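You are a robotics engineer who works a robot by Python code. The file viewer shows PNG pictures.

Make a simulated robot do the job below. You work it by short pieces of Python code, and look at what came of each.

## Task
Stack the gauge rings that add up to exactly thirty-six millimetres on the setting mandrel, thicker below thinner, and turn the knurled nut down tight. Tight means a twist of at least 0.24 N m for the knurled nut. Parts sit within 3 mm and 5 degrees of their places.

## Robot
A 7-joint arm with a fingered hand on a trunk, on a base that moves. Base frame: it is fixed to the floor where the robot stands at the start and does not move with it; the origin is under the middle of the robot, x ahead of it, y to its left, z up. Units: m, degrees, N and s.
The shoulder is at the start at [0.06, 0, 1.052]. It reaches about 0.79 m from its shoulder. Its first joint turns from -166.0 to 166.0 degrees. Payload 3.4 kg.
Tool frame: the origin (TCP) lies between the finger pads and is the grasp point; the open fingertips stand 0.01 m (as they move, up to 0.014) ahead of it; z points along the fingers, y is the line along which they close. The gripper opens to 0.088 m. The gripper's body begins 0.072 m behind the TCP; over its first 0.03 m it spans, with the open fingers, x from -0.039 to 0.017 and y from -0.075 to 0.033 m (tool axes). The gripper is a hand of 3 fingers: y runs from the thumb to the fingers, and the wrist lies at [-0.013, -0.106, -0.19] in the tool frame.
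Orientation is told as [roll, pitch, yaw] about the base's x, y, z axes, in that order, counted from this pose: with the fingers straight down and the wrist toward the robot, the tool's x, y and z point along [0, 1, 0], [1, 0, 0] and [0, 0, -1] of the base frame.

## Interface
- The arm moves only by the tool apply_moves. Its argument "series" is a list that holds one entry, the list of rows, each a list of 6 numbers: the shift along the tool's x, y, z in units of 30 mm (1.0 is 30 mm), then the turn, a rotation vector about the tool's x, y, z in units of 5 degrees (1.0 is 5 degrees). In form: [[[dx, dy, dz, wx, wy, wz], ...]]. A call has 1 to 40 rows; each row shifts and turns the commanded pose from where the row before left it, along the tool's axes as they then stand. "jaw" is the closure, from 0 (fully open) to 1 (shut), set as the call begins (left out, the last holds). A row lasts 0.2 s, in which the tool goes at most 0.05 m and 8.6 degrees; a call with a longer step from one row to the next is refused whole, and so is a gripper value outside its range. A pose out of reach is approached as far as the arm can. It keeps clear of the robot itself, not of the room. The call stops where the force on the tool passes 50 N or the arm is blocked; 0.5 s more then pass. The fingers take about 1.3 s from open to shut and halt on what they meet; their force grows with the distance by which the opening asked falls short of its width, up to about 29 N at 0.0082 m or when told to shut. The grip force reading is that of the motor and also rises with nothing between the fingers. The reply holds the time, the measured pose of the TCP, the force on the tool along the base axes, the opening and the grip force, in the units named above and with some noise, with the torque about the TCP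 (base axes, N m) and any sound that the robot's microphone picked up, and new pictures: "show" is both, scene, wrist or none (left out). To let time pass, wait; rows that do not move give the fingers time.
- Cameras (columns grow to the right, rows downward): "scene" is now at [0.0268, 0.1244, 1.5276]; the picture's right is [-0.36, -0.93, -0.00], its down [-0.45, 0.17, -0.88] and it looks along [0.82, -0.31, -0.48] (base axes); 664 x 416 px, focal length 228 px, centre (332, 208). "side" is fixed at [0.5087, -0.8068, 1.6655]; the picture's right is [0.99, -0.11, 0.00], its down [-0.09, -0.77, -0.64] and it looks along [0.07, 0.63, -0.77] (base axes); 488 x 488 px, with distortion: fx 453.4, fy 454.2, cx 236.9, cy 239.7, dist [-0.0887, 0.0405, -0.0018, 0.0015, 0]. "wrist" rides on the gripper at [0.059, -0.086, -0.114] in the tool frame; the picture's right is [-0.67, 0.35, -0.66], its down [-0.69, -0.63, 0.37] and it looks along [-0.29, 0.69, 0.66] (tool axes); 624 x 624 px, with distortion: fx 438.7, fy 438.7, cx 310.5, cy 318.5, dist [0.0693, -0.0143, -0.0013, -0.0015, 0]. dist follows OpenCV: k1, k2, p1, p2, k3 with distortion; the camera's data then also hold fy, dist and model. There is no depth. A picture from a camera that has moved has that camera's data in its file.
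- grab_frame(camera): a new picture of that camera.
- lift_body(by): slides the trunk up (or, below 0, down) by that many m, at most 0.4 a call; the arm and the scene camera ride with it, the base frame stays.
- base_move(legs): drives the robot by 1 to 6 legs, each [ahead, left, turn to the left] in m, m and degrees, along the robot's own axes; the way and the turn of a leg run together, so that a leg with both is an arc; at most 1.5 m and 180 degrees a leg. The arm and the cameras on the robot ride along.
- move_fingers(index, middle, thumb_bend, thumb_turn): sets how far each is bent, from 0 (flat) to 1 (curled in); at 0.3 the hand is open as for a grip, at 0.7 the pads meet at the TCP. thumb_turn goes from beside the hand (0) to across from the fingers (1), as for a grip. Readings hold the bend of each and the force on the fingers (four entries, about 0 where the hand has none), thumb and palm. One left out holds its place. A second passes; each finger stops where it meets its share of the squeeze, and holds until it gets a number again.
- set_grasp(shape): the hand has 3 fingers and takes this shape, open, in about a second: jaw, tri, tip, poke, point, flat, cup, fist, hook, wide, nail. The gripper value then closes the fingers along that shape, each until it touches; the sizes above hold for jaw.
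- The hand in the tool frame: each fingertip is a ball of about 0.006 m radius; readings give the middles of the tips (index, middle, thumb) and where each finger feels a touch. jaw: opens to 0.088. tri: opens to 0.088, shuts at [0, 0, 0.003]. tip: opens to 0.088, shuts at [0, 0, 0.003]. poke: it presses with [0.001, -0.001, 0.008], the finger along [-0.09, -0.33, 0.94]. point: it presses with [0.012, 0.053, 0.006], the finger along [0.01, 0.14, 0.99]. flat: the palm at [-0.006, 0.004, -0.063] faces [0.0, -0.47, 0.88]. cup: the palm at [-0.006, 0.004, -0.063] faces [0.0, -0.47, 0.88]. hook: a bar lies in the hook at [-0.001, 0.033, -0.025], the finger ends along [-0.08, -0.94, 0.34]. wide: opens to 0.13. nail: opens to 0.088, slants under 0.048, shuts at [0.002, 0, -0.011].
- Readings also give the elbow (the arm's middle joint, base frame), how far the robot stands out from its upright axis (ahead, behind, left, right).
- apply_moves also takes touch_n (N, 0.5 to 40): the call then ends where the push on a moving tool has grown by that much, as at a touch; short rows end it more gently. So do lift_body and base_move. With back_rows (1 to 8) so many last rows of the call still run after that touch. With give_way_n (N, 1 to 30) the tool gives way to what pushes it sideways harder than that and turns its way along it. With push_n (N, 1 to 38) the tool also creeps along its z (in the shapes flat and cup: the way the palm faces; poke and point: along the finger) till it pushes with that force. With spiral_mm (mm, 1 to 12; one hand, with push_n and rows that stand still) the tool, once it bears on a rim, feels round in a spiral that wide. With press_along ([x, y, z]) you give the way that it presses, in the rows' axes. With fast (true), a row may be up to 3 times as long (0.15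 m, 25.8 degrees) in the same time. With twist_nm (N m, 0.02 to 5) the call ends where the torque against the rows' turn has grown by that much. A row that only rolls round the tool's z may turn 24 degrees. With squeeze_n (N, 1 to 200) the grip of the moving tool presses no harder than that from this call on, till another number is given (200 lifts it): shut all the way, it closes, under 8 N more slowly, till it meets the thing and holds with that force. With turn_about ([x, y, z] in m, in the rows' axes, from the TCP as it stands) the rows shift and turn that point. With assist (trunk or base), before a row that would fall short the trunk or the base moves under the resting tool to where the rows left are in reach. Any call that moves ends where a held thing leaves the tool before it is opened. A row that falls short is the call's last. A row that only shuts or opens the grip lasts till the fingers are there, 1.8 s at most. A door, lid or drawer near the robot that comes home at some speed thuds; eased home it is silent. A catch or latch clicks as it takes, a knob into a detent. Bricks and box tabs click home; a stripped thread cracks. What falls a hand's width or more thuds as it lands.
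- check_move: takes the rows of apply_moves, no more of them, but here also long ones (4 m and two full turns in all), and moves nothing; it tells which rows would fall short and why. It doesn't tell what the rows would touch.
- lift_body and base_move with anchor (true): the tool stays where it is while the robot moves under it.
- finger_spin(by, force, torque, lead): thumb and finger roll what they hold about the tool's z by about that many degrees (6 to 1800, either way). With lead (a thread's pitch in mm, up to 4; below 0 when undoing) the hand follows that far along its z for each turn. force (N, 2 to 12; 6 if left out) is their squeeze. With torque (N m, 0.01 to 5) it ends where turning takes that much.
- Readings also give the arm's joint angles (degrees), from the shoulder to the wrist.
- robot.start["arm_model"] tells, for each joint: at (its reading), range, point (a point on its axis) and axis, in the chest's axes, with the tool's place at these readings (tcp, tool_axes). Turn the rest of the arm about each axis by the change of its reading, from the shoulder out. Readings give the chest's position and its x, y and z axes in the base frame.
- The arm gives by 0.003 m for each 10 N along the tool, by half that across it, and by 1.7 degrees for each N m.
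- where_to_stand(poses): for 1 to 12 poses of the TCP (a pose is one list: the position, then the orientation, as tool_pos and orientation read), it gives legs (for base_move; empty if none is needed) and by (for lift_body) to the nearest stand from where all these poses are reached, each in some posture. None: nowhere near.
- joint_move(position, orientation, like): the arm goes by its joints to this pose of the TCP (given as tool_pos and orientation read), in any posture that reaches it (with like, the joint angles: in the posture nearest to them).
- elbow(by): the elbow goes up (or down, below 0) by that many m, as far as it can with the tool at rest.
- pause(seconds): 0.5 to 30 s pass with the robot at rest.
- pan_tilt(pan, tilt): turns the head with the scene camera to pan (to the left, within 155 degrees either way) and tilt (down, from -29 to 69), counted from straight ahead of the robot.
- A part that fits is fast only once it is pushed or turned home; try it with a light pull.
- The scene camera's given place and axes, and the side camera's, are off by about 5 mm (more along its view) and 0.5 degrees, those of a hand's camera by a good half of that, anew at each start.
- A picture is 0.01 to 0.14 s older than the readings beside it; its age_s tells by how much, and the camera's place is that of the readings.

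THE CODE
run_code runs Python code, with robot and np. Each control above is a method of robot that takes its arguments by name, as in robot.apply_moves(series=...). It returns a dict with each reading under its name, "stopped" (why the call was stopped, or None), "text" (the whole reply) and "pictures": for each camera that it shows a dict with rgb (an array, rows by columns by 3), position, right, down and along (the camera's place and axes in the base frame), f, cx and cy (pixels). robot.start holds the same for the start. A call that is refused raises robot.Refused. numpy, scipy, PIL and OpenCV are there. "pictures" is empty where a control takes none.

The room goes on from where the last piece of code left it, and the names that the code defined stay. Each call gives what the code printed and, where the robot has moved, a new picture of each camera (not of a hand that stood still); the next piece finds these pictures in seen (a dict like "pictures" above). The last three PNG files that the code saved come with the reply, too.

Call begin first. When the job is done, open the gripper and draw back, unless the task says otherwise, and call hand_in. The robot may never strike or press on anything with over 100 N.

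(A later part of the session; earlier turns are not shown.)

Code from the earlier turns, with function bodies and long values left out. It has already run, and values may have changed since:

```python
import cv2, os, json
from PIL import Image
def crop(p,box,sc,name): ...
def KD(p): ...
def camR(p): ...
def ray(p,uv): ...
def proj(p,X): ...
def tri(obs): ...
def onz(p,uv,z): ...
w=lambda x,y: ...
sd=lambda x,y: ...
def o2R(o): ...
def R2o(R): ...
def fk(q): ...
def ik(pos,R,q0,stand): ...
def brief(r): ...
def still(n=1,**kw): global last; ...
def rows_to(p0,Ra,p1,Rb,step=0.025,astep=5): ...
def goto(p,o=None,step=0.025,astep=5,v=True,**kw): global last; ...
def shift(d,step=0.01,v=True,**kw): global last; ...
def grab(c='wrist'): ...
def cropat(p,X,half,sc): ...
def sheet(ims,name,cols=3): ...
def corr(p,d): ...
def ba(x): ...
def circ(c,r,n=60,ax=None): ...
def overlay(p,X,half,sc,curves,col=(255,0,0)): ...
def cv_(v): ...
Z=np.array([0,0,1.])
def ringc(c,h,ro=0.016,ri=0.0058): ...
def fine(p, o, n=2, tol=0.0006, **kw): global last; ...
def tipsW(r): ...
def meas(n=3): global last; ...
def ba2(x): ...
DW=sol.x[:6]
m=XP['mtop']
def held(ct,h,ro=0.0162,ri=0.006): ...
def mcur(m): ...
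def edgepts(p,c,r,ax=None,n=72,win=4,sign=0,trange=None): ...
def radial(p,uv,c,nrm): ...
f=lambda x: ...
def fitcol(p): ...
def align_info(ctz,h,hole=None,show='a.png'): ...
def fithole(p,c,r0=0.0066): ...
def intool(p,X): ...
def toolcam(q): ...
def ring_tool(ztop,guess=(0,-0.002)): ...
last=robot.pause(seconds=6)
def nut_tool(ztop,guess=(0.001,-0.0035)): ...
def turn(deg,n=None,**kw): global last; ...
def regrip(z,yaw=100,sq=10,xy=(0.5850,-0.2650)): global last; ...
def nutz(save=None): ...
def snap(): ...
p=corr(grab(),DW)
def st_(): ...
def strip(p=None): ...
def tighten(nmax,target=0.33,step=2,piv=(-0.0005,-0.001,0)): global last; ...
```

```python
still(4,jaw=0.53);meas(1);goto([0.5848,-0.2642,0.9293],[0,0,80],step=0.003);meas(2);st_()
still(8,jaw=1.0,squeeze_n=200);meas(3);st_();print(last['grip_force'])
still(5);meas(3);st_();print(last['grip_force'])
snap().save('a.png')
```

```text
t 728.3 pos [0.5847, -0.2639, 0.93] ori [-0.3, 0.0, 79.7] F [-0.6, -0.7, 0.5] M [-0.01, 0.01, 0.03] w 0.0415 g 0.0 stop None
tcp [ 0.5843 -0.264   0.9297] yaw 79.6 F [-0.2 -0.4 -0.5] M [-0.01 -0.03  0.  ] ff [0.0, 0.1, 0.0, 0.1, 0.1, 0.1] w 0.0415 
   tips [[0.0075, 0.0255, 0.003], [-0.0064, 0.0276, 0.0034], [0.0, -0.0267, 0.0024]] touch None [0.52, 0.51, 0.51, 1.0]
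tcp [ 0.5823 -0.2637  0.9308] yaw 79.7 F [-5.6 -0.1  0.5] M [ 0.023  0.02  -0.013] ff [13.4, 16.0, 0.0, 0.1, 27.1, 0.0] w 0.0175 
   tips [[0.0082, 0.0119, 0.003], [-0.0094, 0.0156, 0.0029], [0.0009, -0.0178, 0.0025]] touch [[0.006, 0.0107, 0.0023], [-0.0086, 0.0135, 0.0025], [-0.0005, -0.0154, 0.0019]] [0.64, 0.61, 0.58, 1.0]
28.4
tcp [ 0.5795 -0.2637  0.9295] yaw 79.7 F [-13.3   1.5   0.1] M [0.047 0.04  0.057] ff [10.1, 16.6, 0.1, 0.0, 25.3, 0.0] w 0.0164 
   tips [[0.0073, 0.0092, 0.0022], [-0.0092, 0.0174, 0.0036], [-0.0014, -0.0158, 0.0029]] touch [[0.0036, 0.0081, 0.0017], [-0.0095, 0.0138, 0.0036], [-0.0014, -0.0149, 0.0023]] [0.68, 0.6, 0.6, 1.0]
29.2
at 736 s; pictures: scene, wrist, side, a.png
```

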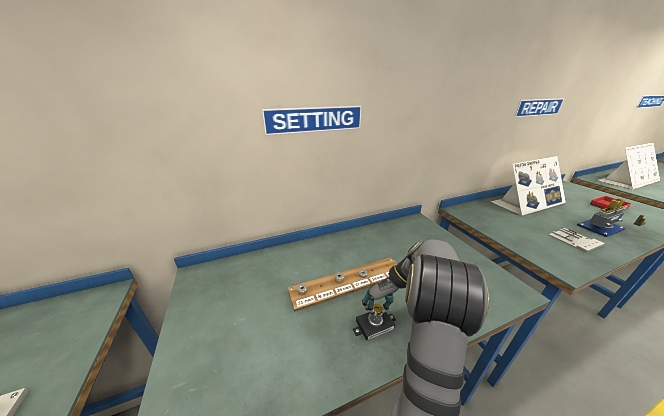

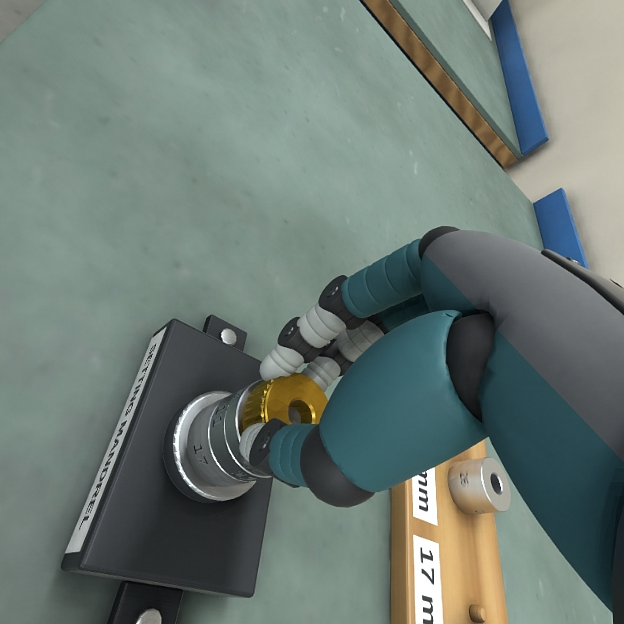

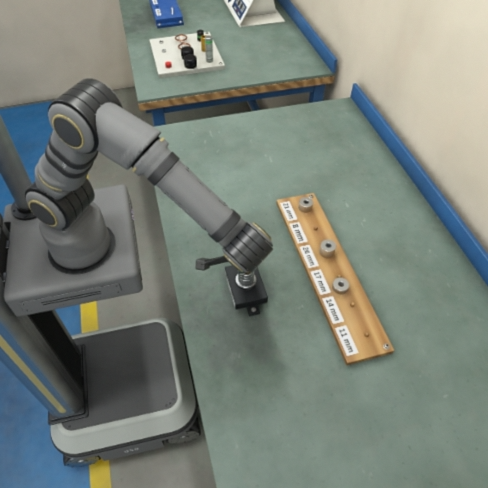

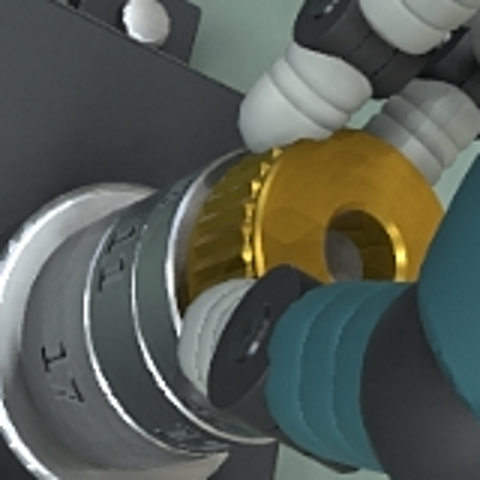

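```python
still(4,jaw=0.53);meas(1);st_()
def place(x,y,z,yaw):
    goto([x,y,z],[0,0,yaw],step=0.002,v=False)
    for i in range(3):
        meas(1);e=np.array([x,y,z])-last['tool_pos']
        if np.abs(e).max()<0.0006:break
        shift(e*0.6,v=False)
    meas(1)
for x in(0.5868,):
    place(x,-0.2645,0.9290,80);st_();X,t=nut_tool(0.931)
    still(6,jaw=1.0,squeeze_n=20);meas(2);st_();still(5);meas(2);st_()
    still(4,jaw=0.53);meas(1);st_()
```

```text
tcp [ 0.5786 -0.2649  0.9293] yaw 80.2 F [ 0.5  0.3 -0.4] M [ 0.    0.   -0.01] ff [0.0, 0.1, 0.1, 0.0, 0.0, 0.0] w 0.0422 
   tips [[0.0083, 0.0271, 0.0029], [-0.0072, 0.0264, 0.003], [-0.0013, -0.0287, 0.0034]] touch None [0.51, 0.51, 0.49, 1.0]
tcp [ 0.5864 -0.2645  0.9295] yaw 79.7 F [ 0.4 -1.1 -0.1] M [0.03 0.01 0.  ] ff [0.0, 0.0, 0.0, 0.1, 0.1, 0.0] w 0.0422 
   tips [[0.0083, 0.0271, 0.0029], [-0.0072, 0.0264, 0.003], [-0.0013, -0.0287, 0.0034]] touch None [0.51, 0.51, 0.49, 1.0]
tcp [0.5864, -0.2645, 0.9295] [-0.3, 0.3, 79.7] F [0.3, -0.8, -0.2] nut in tool [ 1.8 -3.2 -1.5] 5.4
tcp [ 0.5862 -0.2648  0.9294] yaw 79.5 F [-0.5 -1.3 -0.6] M [-0.005 -0.015 -0.03 ] ff [8.7, 9.6, 0.1, 0.1, 18.6, 0.0] w 0.0203 
   tips [[0.0072, 0.0157, 0.0023], [-0.0072, 0.0162, 0.0036], [0.0, -0.0192, 0.002]] touch [[0.0067, 0.0128, 0.0033], [-0.0058, 0.0141, 0.003], [0.0, -0.017, 0.0021]] [0.61, 0.61, 0.58, 1.0]
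tcp [ 0.5861 -0.2648  0.9294] yaw 79.5 F [-1.  -0.6  0.7] M [ 0.015 -0.04  -0.055] ff [8.6, 9.7, 0.0, 0.1, 18.5, 0.1] w 0.0202 
   tips [[0.0072, 0.0157, 0.0023], [-0.0072, 0.0162, 0.0036], [0.0, -0.0192, 0.002]] touch [[0.0064, 0.0136, 0.0034], [-0.0063, 0.0128, 0.0031], [0.0001, -0.0159, 0.0021]] [0.61, 0.61, 0.58, 1.0]
tcp [ 0.5864 -0.2646  0.9295] yaw 79.6 F [-0.4 -0.4 -0.3] M [0.03 0.03 0.01] ff [0.0, 0.0, 0.0, 0.1, 0.0, 0.1] w 0.0408 
   tips [[0.008, 0.0251, 0.0033], [-0.0069, 0.0267, 0.004], [-0.0001, -0.027, 0.0033]] touch None [0.51, 0.51, 0.52, 1.0]
at 753 s; pictures: scene, wrist, side
```

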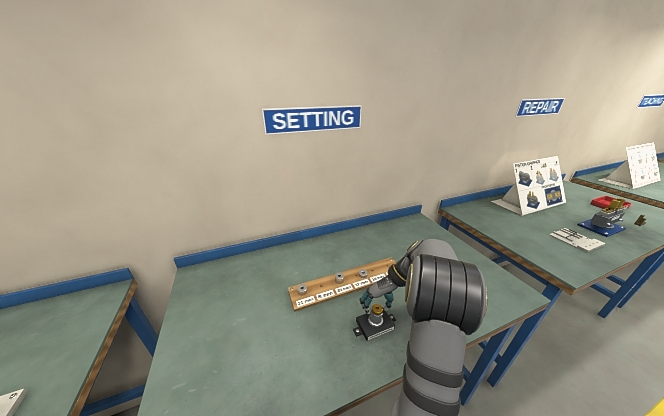

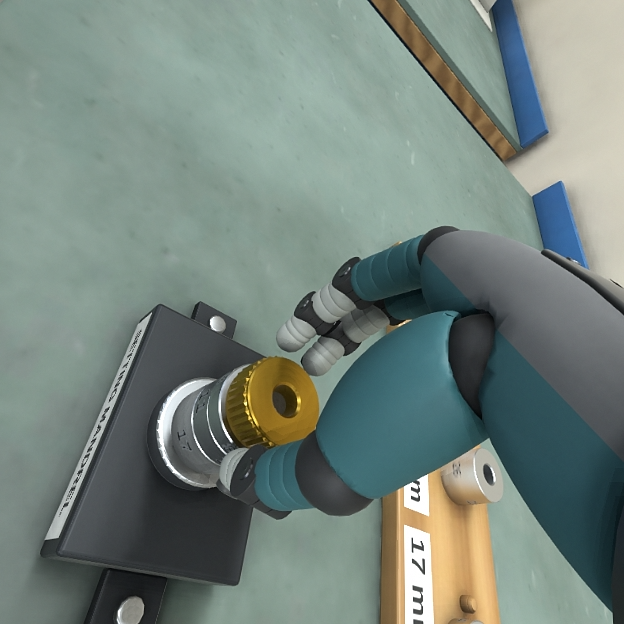

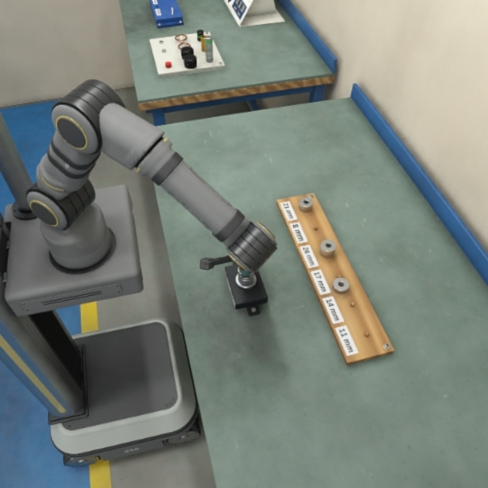

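```python
def twist(deg=16,n=6,lim=0.34,sq=200,piv=(0,-0.0005,0),nclose=5):
    global last
    a=strip()
    still(nclose,jaw=1.0,squeeze_n=sq);st_()
    last=robot.apply_moves(series=[[[0,0,0,0,0,deg/n/5]]*n],turn_about=list(piv),twist_nm=lim);st_();print('STOP:',last['stopped'])
    if 'sound' in last['text'] or 'heard' in last['text']:print(last['text'])
    for i in range(2):meas(1);st_()
    b=strip()
    still(4,jaw=0.53);meas(1);st_()
    sheet([a,b,strip()],'a.png',1)
shift([0.0005,0,0],v=False);meas(1);st_()
twist()
```

```text
tcp [ 0.588  -0.2658  0.929 ] yaw 79.6 F [-0.7 -0.4  0.2] M [0.04 0.01 0.02] ff [0.0, 0.0, 0.0, 0.0, 0.0, 0.1] w 0.0408 
   tips [[0.008, 0.0251, 0.0033], [-0.0069, 0.0267, 0.004], [-0.0001, -0.027, 0.0033]] touch None [0.51, 0.51, 0.52, 1.0]
tcp [ 0.5869 -0.2654  0.9278] yaw 79.7 F [-1.4 -1.6  0.3] M [ 0.03 -0.03  0.01] ff [14.8, 11.8, 0.0, 0.0, 28.3, 0.0] w 0.0187 
   tips [[0.0074, 0.0155, 0.0029], [-0.0096, 0.0153, 0.0028], [0.0016, -0.0184, 0.0021]] touch [[0.0053, 0.0138, 0.0028], [-0.0077, 0.0142, 0.0054], [0.0004, -0.015, 0.0018]] [0.61, 0.62, 0.58, 1.0]
tcp [ 0.5863 -0.2651  0.9286] yaw 63.8 F [-5.4 -1.5  1.1] M [ 0.   -0.04  0.12] ff [17.5, 15.8, 0.0, 0.0, 29.8, 0.1] w 0.0178 
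   tips [[0.0065, 0.0152, 0.003], [-0.0081, 0.0151, 0.0025], [-0.0033, -0.0183, 0.002]] touch [[0.006, 0.0127, 0.0034], [-0.006, 0.013, 0.0049], [-0.0042, -0.0143, 0.0016]] [0.62, 0.61, 0.6, 1.0]
STOP: None
tcp [ 0.5865 -0.2652  0.9286] yaw 63.9 F [-5.3 -2.   0.4] M [ 0.   -0.03  0.14] ff [17.7, 15.2, 0.0, 0.0, 29.5, 0.1] w 0.0176 
   tips [[0.0065, 0.0152, 0.003], [-0.0077, 0.0154, 0.0025], [-0.0033, -0.0183, 0.002]] touch [[0.0065, 0.0126, 0.0031], [-0.0055, 0.0123, 0.0042], [-0.003, -0.0145, 0.0023]] [0.62, 0.61, 0.6, 1.0]
tcp [ 0.5883 -0.2647  0.9287] yaw 63.9 F [-3.5 -2.  -0.2] M [-0.01 -0.02  0.12] ff [17.9, 13.9, 0.0, 0.0, 28.6, 0.1] w 0.0179 
   tips [[0.0065, 0.0152, 0.003], [-0.0077, 0.0154, 0.0025], [-0.0014, -0.0187, 0.0018]] touch [[0.0057, 0.0129, 0.0028], [-0.0058, 0.0128, 0.0049], [-0.0017, -0.0151, 0.0025]] [0.62, 0.62, 0.6, 1.0]
tcp [ 0.5885 -0.2641  0.9276] yaw 63.5 F [ 0.1 -0.4  0.5] M [-0.02 -0.01  0.01] ff [0.1, 0.0, 0.0, 0.0, 0.0, 0.0] w 0.0413 
   tips [[0.0078, 0.0265, 0.0031], [-0.0086, 0.0269, 0.0028], [-0.0001, -0.0281, 0.0026]] touch None [0.51, 0.51, 0.51, 1.0]
at 761 s; pictures: scene, wrist, side, a.png
```

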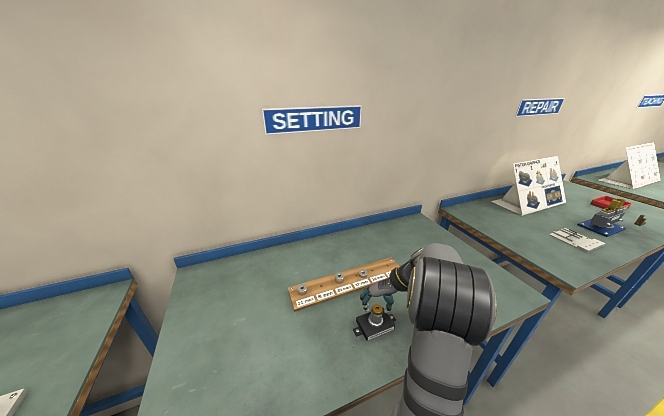

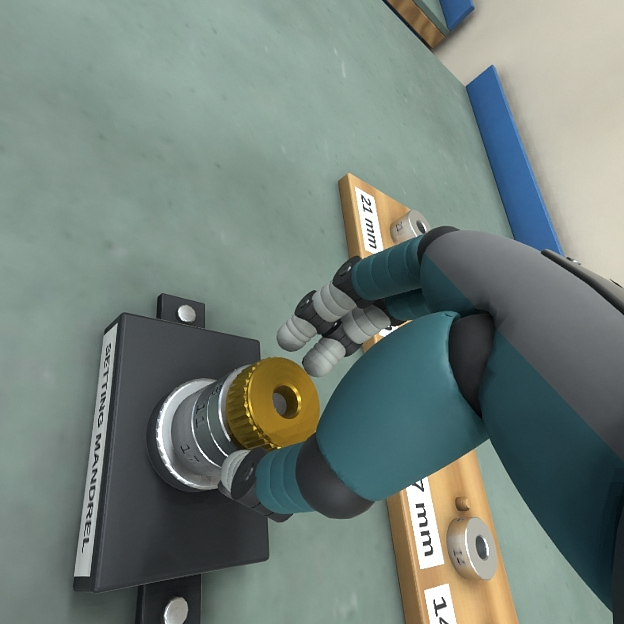

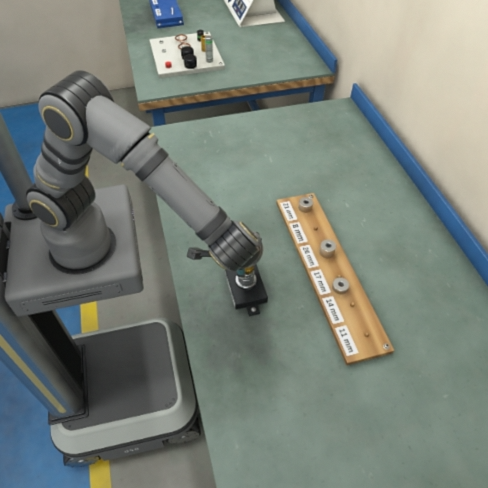

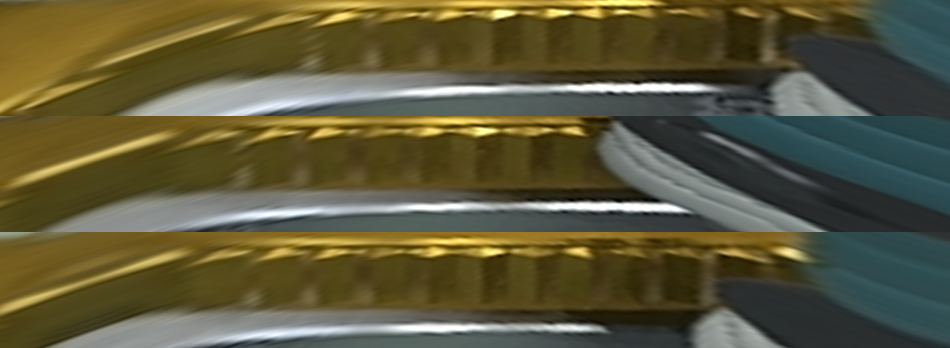

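```python
last=robot.set_grasp(shape='jaw');still(5,jaw=0.53);meas(1)
place(0.5854,-0.2644,0.9293,80);st_();X,t=nut_tool(0.931)
def log():
    R=o2R(last['orientation']);F=R.T@np.array(last['wrist_force']);T=np.array(last['fingertips'])*1000
    print('yaw %.1f xy %.1f %.1f z %.1f Mz %.2f Ftool'%(last['orientation'][2],*(np.array(last['tool_pos'])*1000),last['moment'][2]),F.round(1),'ff',[last['finger forces'][i] for i in(0,1,4)],'tipx',T[:,0].round(1),'tipy',T[:,1].round(1),'touchz',[None if a is None else round(a[2]*1000,1) for a in(last.get('touch') or [])],last['stopped'] or '')
    for l in last['text'].split('\n'):
        if any(w in l for w in('sound','crack','click','heard','microphone')):print('!!',l)
def steps(sq,n=8,step=3,piv=(-0.0015,-0.0005,0),target=0.31,jaw=1.0):
    global last
    ims=[strip()];still(6,jaw=jaw,squeeze_n=sq);log()
    for i in range(n):
        last=robot.apply_moves(series=[[[0,0,0,0,0,step/5]]],turn_about=list(piv));log()
        if last['moment'][2]>target or abs(last['fingertips'][2][0])>0.0045 or np.hypot(*last['wrist_force'][:2])>11:break
    meas(4);log();print('mean Mz',last['moment'][2]);ims.append(strip())
    still(4,jaw=0.53);meas(1);ims.append(strip());sheet(ims,'a.png',1)
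steps(23)
```

```text
tcp [ 0.5843 -0.2654  0.9284] yaw 80.1 F [ 0.6 -0.4  0.4] M [ 0.02  0.03 -0.01] ff [0.0, 0.0, 0.0, 0.0, 0.1, 0.0] w 0.0417 
   tips [[0.0048, 0.0259, 0.003], [-0.0091, 0.0262, 0.0033], [0.0003, -0.0281, 0.002]] touch None [0.52, 0.51, 0.5, 1.0]
tcp [0.5843, -0.2654, 0.9284] [-0.4, 0.1, 80.1] F [0.0, 1.1, -0.2] nut in tool [ 0.9 -2.9 -2.6] 5.4
yaw 80.0 xy 584.1 -265.5 z 928.3 Mz -0.07 Ftool [ 0.1 -0.2  0.5] ff [12.9, 7.5, 21.2] tipx [ 5.3 -9.6  0.5] tipy [ 16.   15.8 -18.3] touchz [3.5, 2.6, 1.9] 
yaw 77.2 xy 584.4 -265.6 z 928.3 Mz 0.01 Ftool [ 1.9 -0.1 -1.5] ff [13.4, 7.8, 21.0] tipx [ 5.3 -8.7 -0.1] tipy [ 16.   17.3 -18.5] touchz [3.2, 2.9, 1.9] 
yaw 74.0 xy 585.7 -265.2 z 928.8 Mz 0.03 Ftool [0.5 1.1 0.4] ff [13.1, 8.5, 20.9] tipx [ 6.8 -8.7 -1.2] tipy [ 16.4  17.3 -18.2] touchz [2.9, 2.5, 0.7] 
yaw 71.3 xy 585.7 -264.9 z 928.7 Mz 0.07 Ftool [ 0.7 -1.7 -0.8] ff [12.9, 7.1, 21.4] tipx [ 6.9 -8.7 -0.8] tipy [ 14.9  17.3 -19. ] touchz [2.7, 3.5, 1.8] 
yaw 68.4 xy 585.8 -264.9 z 928.6 Mz 0.14 Ftool [ 1.  -2.2 -1.4] ff [13.2, 6.7, 21.4] tipx [ 6.9 -8.1 -0.8] tipy [ 14.9  15.7 -19. ] touchz [2.6, 3.4, 2.1] 
yaw 65.4 xy 585.8 -264.8 z 928.6 Mz 0.15 Ftool [ 0.4 -2.  -0.7] ff [13.6, 6.9, 21.5] tipx [ 6.9 -8.1 -0.8] tipy [ 14.9  15.7 -19. ] touchz [2.3, 2.7, 1.8] 
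yaw 62.5 xy 586.1 -264.9 z 928.6 Mz 0.19 Ftool [ 1.  -3.5 -0.7] ff [14.4, 6.7, 22.0] tipx [ 6.9 -8.1  1.7] tipy [ 14.9  15.7 -17.7] touchz [3.2, 3.1, 1.9] 
yaw 59.3 xy 586.1 -264.9 z 928.5 Mz 0.16 Ftool [ 1.  -3.2  0.2] ff [14.4, 6.9, 22.3] tipx [ 6.9 -8.1  2.3] tipy [ 14.9  15.7 -17.9] touchz [3.4, 3.7, 2.1] 
yaw 56.7 xy 585.9 -264.7 z 928.4 Mz 0.24 Ftool [ 0.1 -2.4 -0.7] ff [14.2, 7.5, 22.4] tipx [ 6.9 -8.1  1. ] tipy [ 14.9  15.7 -18.6] touchz [3.2, 3.0, 2.5] 
yaw 56.5 xy 585.0 -264.0 z 927.5 Mz 0.22 Ftool [ 1.8 -2.3 -0.4] ff [16.3, 7.7, 21.9] tipx [ 5.9 -8.1  0.5] tipy [ 14.7  15.7 -19.1] touchz [2.9, 3.0, 1.8] 
mean Mz 0.2175
at 781 s; pictures: scene, wrist, side, a.png
```

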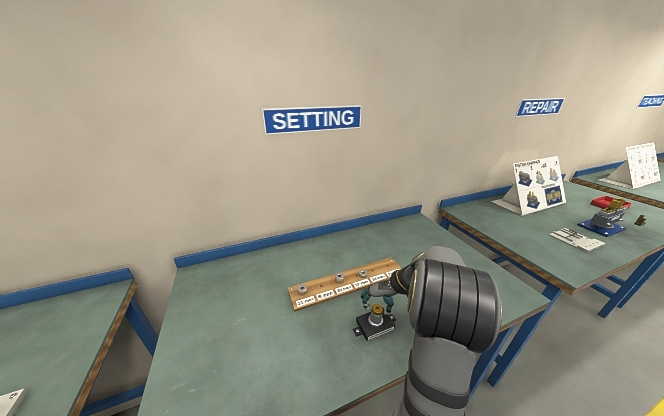

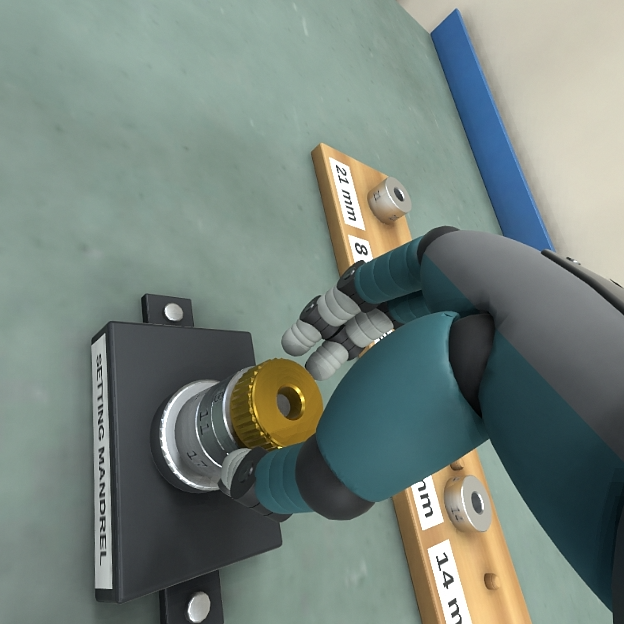

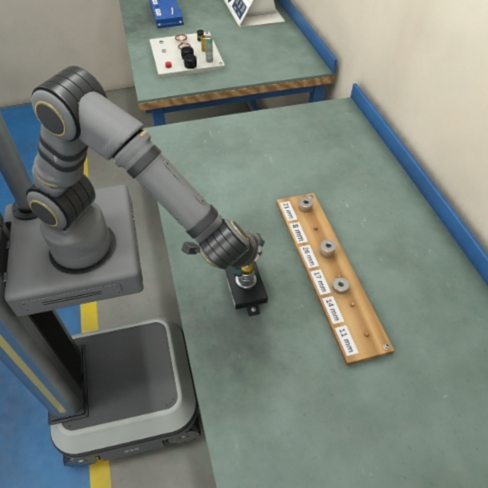

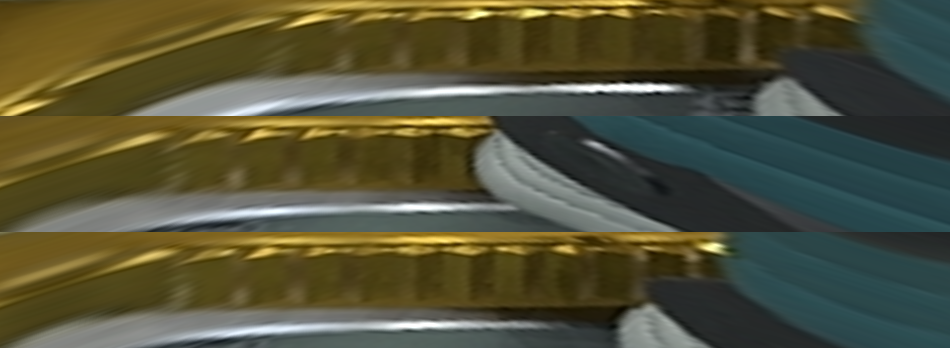

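```python
place(0.5850,-0.2645,0.9293,90);log();X,t=nut_tool(0.931)
steps(26,n=14,step=3,target=0.32)
```

```text
yaw 89.7 xy 585.1 -263.7 z 929.3 Mz 0.04 Ftool [0.1 0.2 0.4] ff [0.0, 0.1, 0.0] tipx [ 5.8 -9.7  0.4] tipy [ 26.7  26.3 -27.4] touchz [] 
tcp [0.5851, -0.2637, 0.9292] [0.1, 0.0, 89.7] F [0.3, -0.2, 1.1] nut in tool [-0.5 -3.5 -1.8] 5.4
yaw 89.7 xy 585.3 -263.6 z 929.2 Mz -0.03 Ftool [-0.1  0.6 -0.1] ff [9.2, 7.0, 15.6] tipx [ 5.5 -8.9 -0.2] tipy [ 14.4  15.  -20.1] touchz [2.7, 2.5, 2.2] 
yaw 86.9 xy 585.0 -263.5 z 929.1 Mz 0.05 Ftool [0.5 0.3 0.2] ff [9.1, 6.7, 15.9] tipx [ 5.9 -9.3 -0.2] tipy [ 14.9  15.9 -20.1] touchz [3.1, 2.5, 2.1] 
yaw 84.0 xy 583.8 -264.8 z 928.8 Mz 0.10 Ftool [ 1.   1.9 -0.3] ff [14.1, 9.9, 21.0] tipx [ 5.8 -9.3 -0.8] tipy [ 14.6  15.9 -18.5] touchz [4.0, 3.0, 2.0] 
yaw 81.4 xy 582.2 -264.0 z 928.7 Mz 0.16 Ftool [ 2.4  0.2 -0.1] ff [16.9, 10.9, 24.7] tipx [  5.8 -10.2  -3. ] tipy [ 14.6  16.  -19.3] touchz [2.4, 3.3, 2.1] 
yaw 78.3 xy 582.2 -263.8 z 928.7 Mz 0.24 Ftool [ 2.   1.2 -0.2] ff [17.4, 10.8, 24.9] tipx [  5.8 -10.2  -3. ] tipy [ 14.6  16.  -19.3] touchz [2.9, 2.6, 2.2] 
yaw 75.3 xy 582.3 -263.6 z 928.8 Mz 0.23 Ftool [ 1.8 -0.1  0.3] ff [17.2, 10.3, 24.3] tipx [  5.8 -10.2  -2.4] tipy [ 14.6  16.  -19.1] touchz [2.4, 3.2, 2.5] 
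yaw 72.3 xy 583.8 -263.7 z 929.6 Mz 0.24 Ftool [1.  1.1 0. ] ff [17.6, 9.5, 23.8] tipx [  5.8 -10.2  -2.4] tipy [ 14.6  16.  -19.1] touchz [2.6, 3.1, 2.3] 
yaw 69.5 xy 583.9 -263.5 z 929.6 Mz 0.27 Ftool [ 2.1 -0.7 -1.1] ff [17.5, 9.7, 24.0] tipx [  5.8 -10.2  -1. ] tipy [ 14.6  16.  -19.5] touchz [2.7, 2.9, 2.0] 
yaw 66.4 xy 584.0 -263.4 z 929.6 Mz 0.28 Ftool [ 3.2  0.3 -0.1] ff [17.6, 9.5, 24.2] tipx [  5.8 -10.2  -1. ] tipy [ 14.6  16.  -19.5] touchz [2.6, 2.2, 2.1] 
yaw 63.3 xy 586.1 -257.8 z 927.8 Mz 0.08 Ftool [ 6.2 12.6 -0.3] ff [13.7, 7.0, 0.0] tipx [ 2.7 -9.4 11.3] tipy [ 9.3 11.6  6.6] touchz [0.1, 1.2, None] 
yaw 63.0 xy 587.4 -256.8 z 929.4 Mz 0.06 Ftool [ 2.6 17.8  0.1] ff [23.9, 10.0, 0.0] tipx [ 3.5 -9.2 11.7] tipy [8.6 9.6 9.5] touchz [0.0, 2.6, None] 
mean Mz 0.06
at 803 s; pictures: scene, wrist, side, a.png
```

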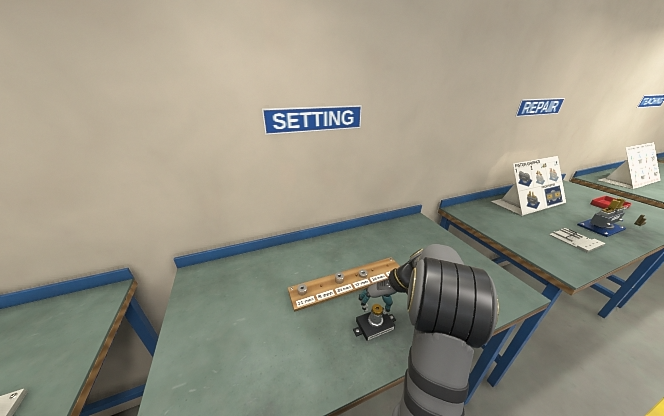

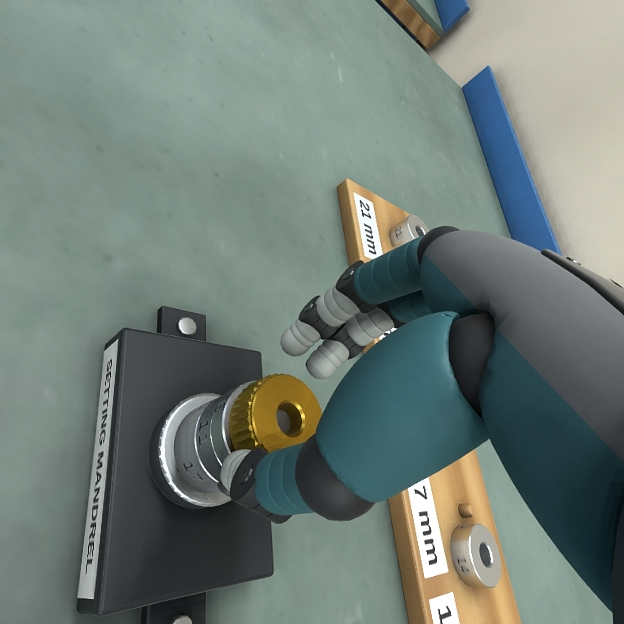

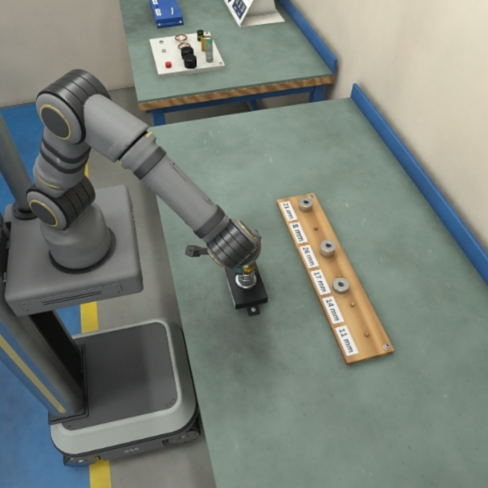

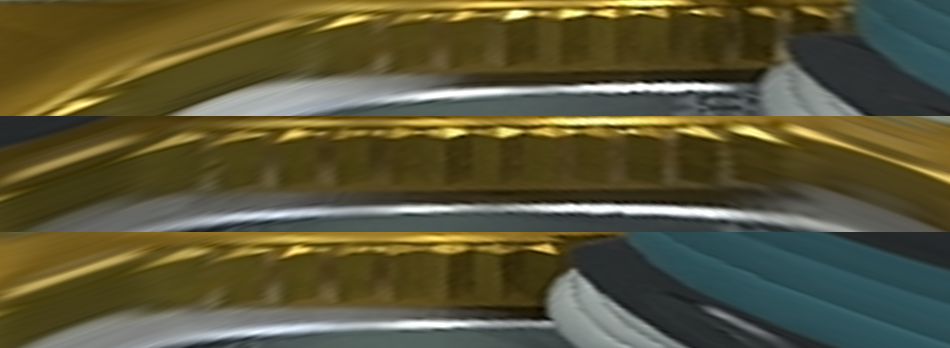

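```python
meas(1);place(0.5852,-0.2640,0.9288,90);meas(8);log();M0=last['moment'][2];print('baseline',M0);X,t=nut_tool(0.931)
def steps2(sq,n=14,piv=(-0.0012,-0.0005,0),target=0.295):
    global last
    still(7,jaw=1.0,squeeze_n=sq);log();tmin=1;best=0
    for i in range(n):
        step=3 if best<0.18 else 1.6
        last=robot.apply_moves(series=[[[0,0,0,0,0,step/5]]],turn_about=list(piv));mz=[last['moment'][2]]
        if mz[0]>0.22:
            meas(2);mz+= [last['moment'][2]]*2
        mz=np.mean(mz);best=max(best,mz);log()
        tx=last['fingertips'][2][0];tmin=min(tmin,tx)
        if mz>target or tx<-0.0055 or (tx-tmin>0.0017 and mz>0.24) or tx>0.003 or np.hypot(*last['wrist_force'][:2])>9:break
    meas(5);log();print('mean Mz',last['moment'][2])
    still(4,jaw=0.53);meas(1);log()
steps2(200)
```

```text
yaw 89.9 xy 586.1 -264.8 z 928.0 Mz 0.01 Ftool [-0.4  0.1 -0.1] ff [0.0, 0.0, 0.0] tipx [ 5.5 -9.1 -0.6] tipy [ 25.9  27.  -28.2] touchz [] 
baseline 0.0125
tcp [0.5861, -0.2648, 0.928] [0.1, 0.1, 89.9] F [-0.8, -0.6, -0.2] nut in tool [ 1.  -3.2 -3. ] 5.4
yaw 89.9 xy 586.2 -264.9 z 928.3 Mz -0.04 Ftool [-3.1 -0.4  0.2] ff [11.9, 5.8, 17.9] tipx [ 5.4 -8.3 -1.2] tipy [ 14.   14.6 -17.4] touchz [2.7, 4.6, 1.9] 
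yaw 87.0 xy 584.6 -264.7 z 928.2 Mz 0.07 Ftool [-0.4 -1.6  0.3] ff [16.0, 7.6, 25.5] tipx [ 4.6 -8.5 -1.6] tipy [ 13.4  14.  -17. ] touchz [2.9, 5.1, 1.9] 
yaw 84.1 xy 587.5 -263.3 z 928.0 Mz -0.02 Ftool [-4.6 -1.   0.8] ff [16.1, 7.9, 26.9] tipx [  7.5 -10.1  -1.6] tipy [ 13.2  13.8 -17. ] touchz [3.7, 6.7, 1.6] 
yaw 81.1 xy 585.9 -263.3 z 927.6 Mz 0.18 Ftool [-1.7 -0.9 -0.4] ff [22.6, 9.8, 29.2] tipx [  3.4 -11.4  -4. ] tipy [ 12.8  13.8 -16.9] touchz [3.5, 4.5, 2.7] 
yaw 79.4 xy 586.5 -263.8 z 928.3 Mz 0.17 Ftool [-5.6 -0.6 -0.3] ff [17.6, 9.1, 28.6] tipx [ 6.8 -9.  -2.1] tipy [ 12.6  14.5 -16.7] touchz [3.5, 6.0, 1.4] 
yaw 78.3 xy 584.4 -263.7 z 929.0 Mz 0.19 Ftool [-1.6 -1.3 -0.6] ff [18.8, 11.6, 25.5] tipx [ 4.8 -9.9  4.6] tipy [ 13.2  15.  -16.7] touchz [2.5, 3.9, 2.3] 
yaw 77.8 xy 584.7 -263.9 z 928.2 Mz 0.01 Ftool [-1.5 -0.2 -0.4] ff [16.9, 13.4, 27.6] tipx [ 6.5 -9.7  2.5] tipy [ 12.6  14.6 -17. ] touchz [3.4, 3.9, 2.0] 
mean Mz 0.012
yaw 77.7 xy 583.5 -263.6 z 930.2 Mz -0.02 Ftool [-0.2  0.4  0.1] ff [0.1, 0.0, 0.1] tipx [ 4.6 -8.8  0.1] tipy [ 26.3  27.1 -27.9] touchz []
at 825 s; pictures: scene, wrist, side
```

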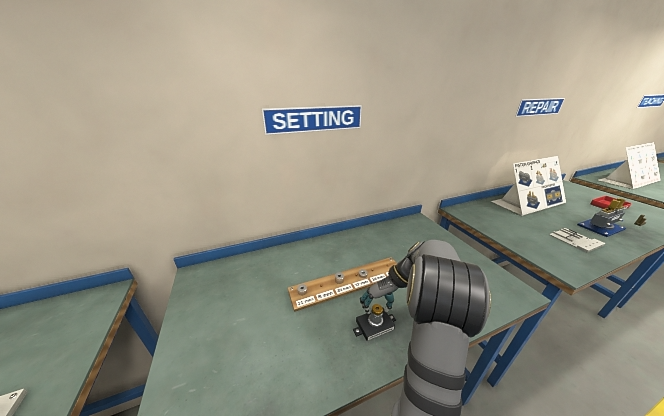

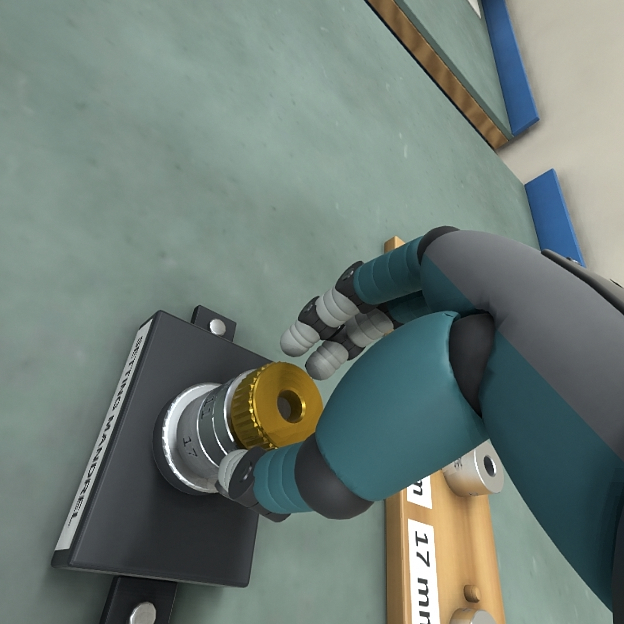

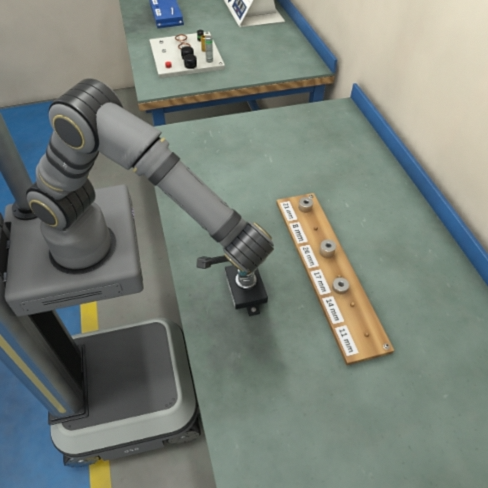

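```python
meas(1);place(0.5848,-0.2640,0.9296,90);meas(2);log();X,t=nut_tool(0.931)
steps2(25.5,piv=(-0.0015,-0.0005,0))
```

```text
yaw 90.0 xy 586.3 -263.3 z 928.7 Mz -0.03 Ftool [ 0.7 -0.1  0.1] ff [0.1, 0.0, 0.0] tipx [ 4.6 -8.8  0.1] tipy [ 26.3  27.1 -27.9] touchz [] 
tcp [0.5863, -0.2633, 0.9287] [0.0, 0.1, 90.0] F [0.3, -0.8, 0.7] nut in tool [ 1.6 -5.1 -2.3] 5.3
yaw 90.0 xy 586.4 -263.1 z 928.5 Mz 0.02 Ftool [-1.7  0.6  0.7] ff [11.6, 5.7, 16.1] tipx [ 4.8 -9.2 -0.2] tipy [ 15.4  13.9 -21.2] touchz [2.9, 2.3, 1.2] 
yaw 87.0 xy 586.1 -263.0 z 928.7 Mz -0.01 Ftool [-0.1  1.   0.5] ff [12.5, 6.3, 18.9] tipx [ 7.  -9.6  1.1] tipy [ 13.9  13.6 -21.1] touchz [2.8, 3.1, 1.8] 
yaw 84.2 xy 584.2 -261.9 z 930.3 Mz 0.21 Ftool [ 5.2  3.5 -0.8] ff [21.9, 9.0, 21.5] tipx [ 0.7 -9.6  1.1] tipy [ 13.8  13.6 -21.1] touchz [3.2, 2.4, 2.2] 
yaw 83.1 xy 584.7 -262.1 z 930.3 Mz 0.15 Ftool [ 5.5  2.1 -0.1] ff [19.6, 9.0, 23.1] tipx [ 1.5 -9.4  1.1] tipy [ 14.4  14.5 -21.1] touchz [2.8, 3.1, 2.5] 
yaw 80.8 xy 584.4 -262.9 z 930.0 Mz -0.01 Ftool [ 5.6  0.  -0.9] ff [11.5, 10.5, 22.0] tipx [10.8 -8.6  0.3] tipy [ 10.3  14.8 -19.5] touchz [1.6, 2.4, 2.0] 
yaw 79.6 xy 581.9 -262.9 z 930.0 Mz 0.11 Ftool [10.6 -1.4  0.5] ff [21.0, 10.9, 20.9] tipx [  6.3 -10.5  -1.9] tipy [ 11.9  16.3 -20.1] touchz [3.7, 4.2, 1.4] 
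yaw 79.5 xy 582.6 -260.4 z 929.1 Mz 0.09 Ftool [9.5 5.3 0. ] ff [22.6, 7.6, 0.1] tipx [  5.7 -10.2  11.2] tipy [ 5.2 10.8  3.9] touchz [1.6, 3.2, None] 
mean Mz 0.094
yaw 79.5 xy 582.9 -258.4 z 928.2 Mz 0.01 Ftool [ 0.4 -0.3  0.1] ff [0.0, 0.0, 0.0] tipx [ 5.1 -8.8 -0.1] tipy [ 26.   26.3 -28. ] touchz []
at 844 s; pictures: scene, wrist, side
```

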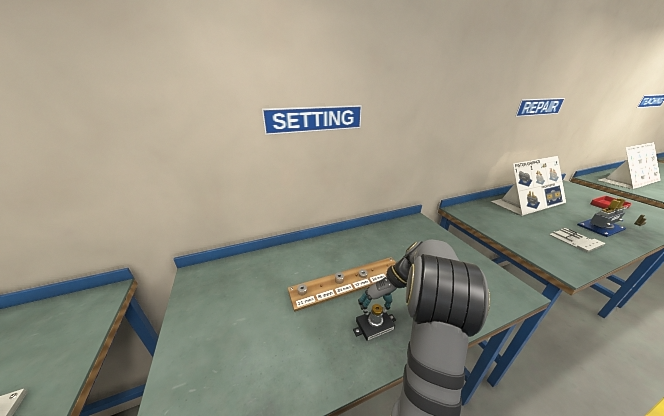

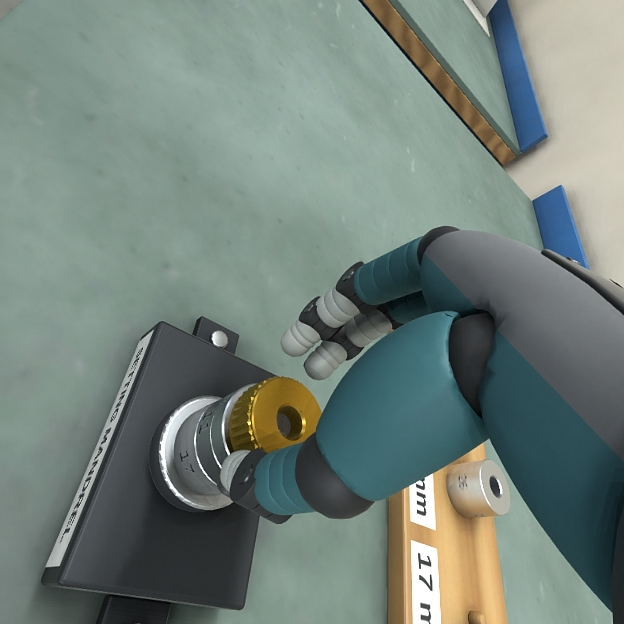

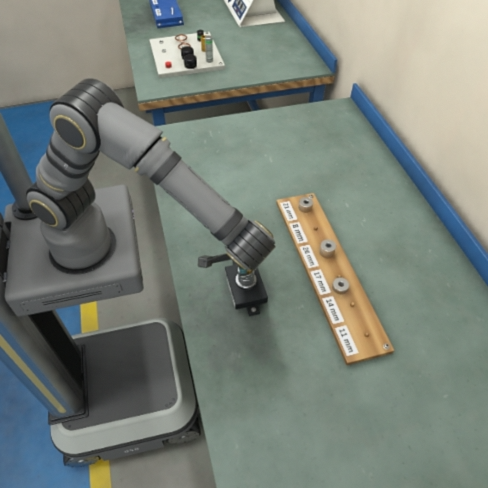

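```python
def centre(tx,ty,z,yaw,tries=6,tol=0.0006):
    # approach from above and from a higher yaw, then judge by camera; repeat with a corrected aim
    global last,AIM
    for i in range(tries):
        meas(1);goto([AIM[0],AIM[1],z+0.012],[0,0,yaw+6],step=0.004,v=False)
        last=robot.apply_moves(series=[[[0,0,0.1,0,0,0.3]]*4+[[0]*6]*2]);
        X,t=nut_tool(0.931,(tx,ty));e=np.array([X[0]-tx,X[1]-ty,0]);ez=z-last['tool_pos'][2]
        for k in range(2):
            if np.abs(e).max()<tol and abs(ez)<0.0007:return True
            R=o2R(last['orientation']);shift((R@e+Z*ez)*0.7,v=False)
            X,t=nut_tool(0.931,(tx,ty));e=np.array([X[0]-tx,X[1]-ty,0]);ez=z-last['tool_pos'][2]
        if np.abs(e).max()<tol and abs(ez)<0.0007:return True
    return False
AIM=[0.5858,-0.2643]
shift([0.002,-0.005,0.02],step=0.005);last=robot.set_grasp(shape='tip');still(5,jaw=0.53)
print(centre(0.0017,-0.0033,0.9290,70));log()
```

```text
t 845.4 pos [0.5895, -0.2685, 0.9489] ori [0.3, 0.3, 79.1] F [0.7, 0.6, -0.2] M [0.0, 0.0, -0.02] w 0.0421 g 0.0 stop None
tcp [0.5876, -0.2645, 0.9297] [-0.3, -0.2, 70.1] F [0.3, -0.2, -0.2] nut in tool [ 1.4 -2.4 -1.3] 5.5
tcp [0.5876, -0.2645, 0.9298] [-0.3, -0.2, 70.1] F [-0.4, 0.0, -0.1] nut in tool [ 1.4 -2.3 -1.2] 5.5
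tcp [0.5861, -0.2657, 0.9275] [-0.3, -0.2, 70.1] F [0.0, -0.1, 0.0] nut in tool [ 1.5 -2.9 -3.5] 5.3
tcp [0.5854, -0.2639, 0.9295] [0.0, -0.1, 70.3] F [-0.6, -0.1, 0.7] nut in tool [ 0.4 -4.4 -1.5] 5.4
tcp [0.5869, -0.2638, 0.9282] [0.0, -0.1, 70.3] F [-0.3, -0.1, -0.9] nut in tool [ 1.1 -3.6 -2.8] 5.4
tcp [0.5874, -0.2649, 0.9271] [0.0, -0.1, 70.3] F [0.9, -0.9, 0.9] nut in tool [ 2.2 -4.3 -3.9] 6.0
tcp [0.5848, -0.2644, 0.9309] [-0.1, 0.2, 69.5] F [0.3, 0.1, -0.6] nut in tool [-0.  -3.3 -0.1] 5.3
tcp [0.5861, -0.2657, 0.9308] [-0.1, 0.2, 69.6] F [0.1, 0.6, -0.2] nut in tool [ 1.  -2.7 -0.2] 5.4
tcp [0.5879, -0.2635, 0.9282] [-0.1, 0.2, 69.6] F [0.1, 0.2, 0.5] nut in tool [ 2.3 -4.7 -2.8] 5.3
tcp [0.5856, -0.2633, 0.9297] [-0.1, 0.2, 70.0] F [-1.0, -1.0, 0.2] nut in tool [-0.6 -2.9 -1.3] 5.4
tcp [0.5873, -0.2638, 0.9294] [-0.1, 0.2, 70.0] F [0.1, -0.5, -0.3] nut in tool [ 1.6 -3.1 -1.6] 5.5
True
yaw 70.0 xy 587.3 -263.8 z 929.4 Mz -0.01 Ftool [-0.3 -0.4  0.3] ff [0.1, 0.1, 0.0] tipx [ 0.4 -6.9  0.5] tipy [ 26.2  -2.6 -27.3] touchz []
at 870 s; pictures: scene, wrist, side
```

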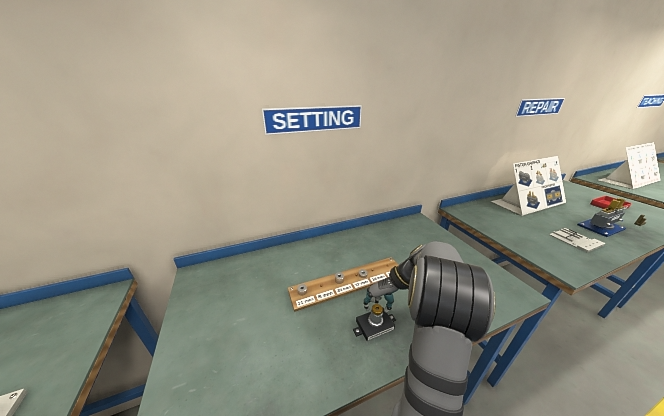

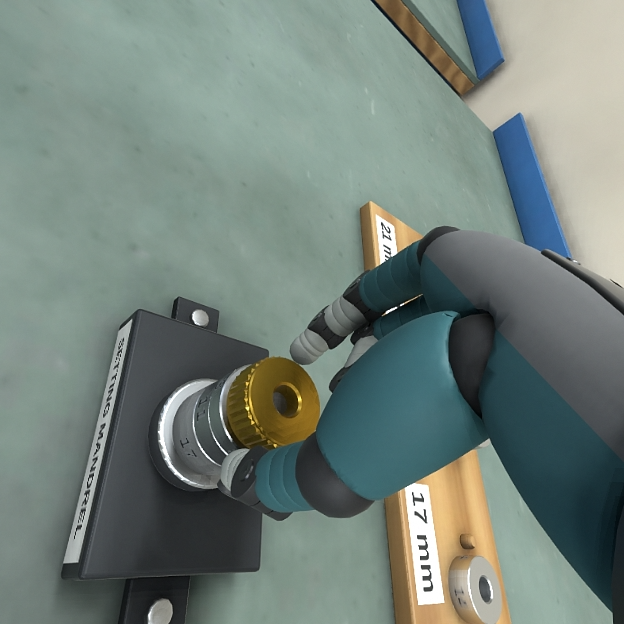

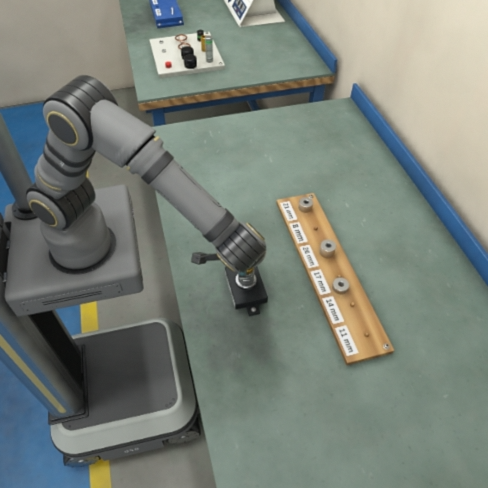

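```python
a=strip()
last=robot.finger_spin(by=60,force=12,torque=0.3,lead=1.5);print(last['text'])
meas(1);sheet([a,strip()],'a.png',1)
```

```text
clock: 881.2
tool_pos: [0.5875, -0.2647, 0.9285]
orientation: [-0.1, 0.2, 70.0]
wrist_force: [-0.8, 0.3, 0.3]
mean force: [0.24, -0.4, 0.09]
moment: [0.0, 0.01, 0.0]
width: 0.0317
grip_force: 0.1
shape: tip
bend: [0.56, 0.95, 0.56, 1.0]
finger forces: [0.0, 0.1, 0.0, 0.0, 0.1, 0.1]
fingertips: [[0.005, 0.0211, 0.0031], [-0.0069, -0.0033, -0.043], [-0.0052, -0.0232, 0.0011]]
joint angles: [40.9, 21.8, -0.7, 105.9, 39.3, 68.1, -124.1]
elbow: [0.3421, -0.222, 1.2785]
trunk travel left (down, up): [-0.525, 0.065]
robot x, y, heading: [0.1745, -0.1574, 7.5]
stands out: [0.427, 0.271, 0.264, 0.319]
chest position: [0.1743, -0.1583, 1.0517]
chest axes: [[0.9907, 0.1359, 0.0004], [-0.1359, 0.9907, -0.0001], [-0.0004, 0.0001, 1.0]]
head pan, tilt: [-21.0, 28.8]
fingers rolled: 58.0
strokes: 4
at 882 s; pictures: scene, wrist, side, a.png
```

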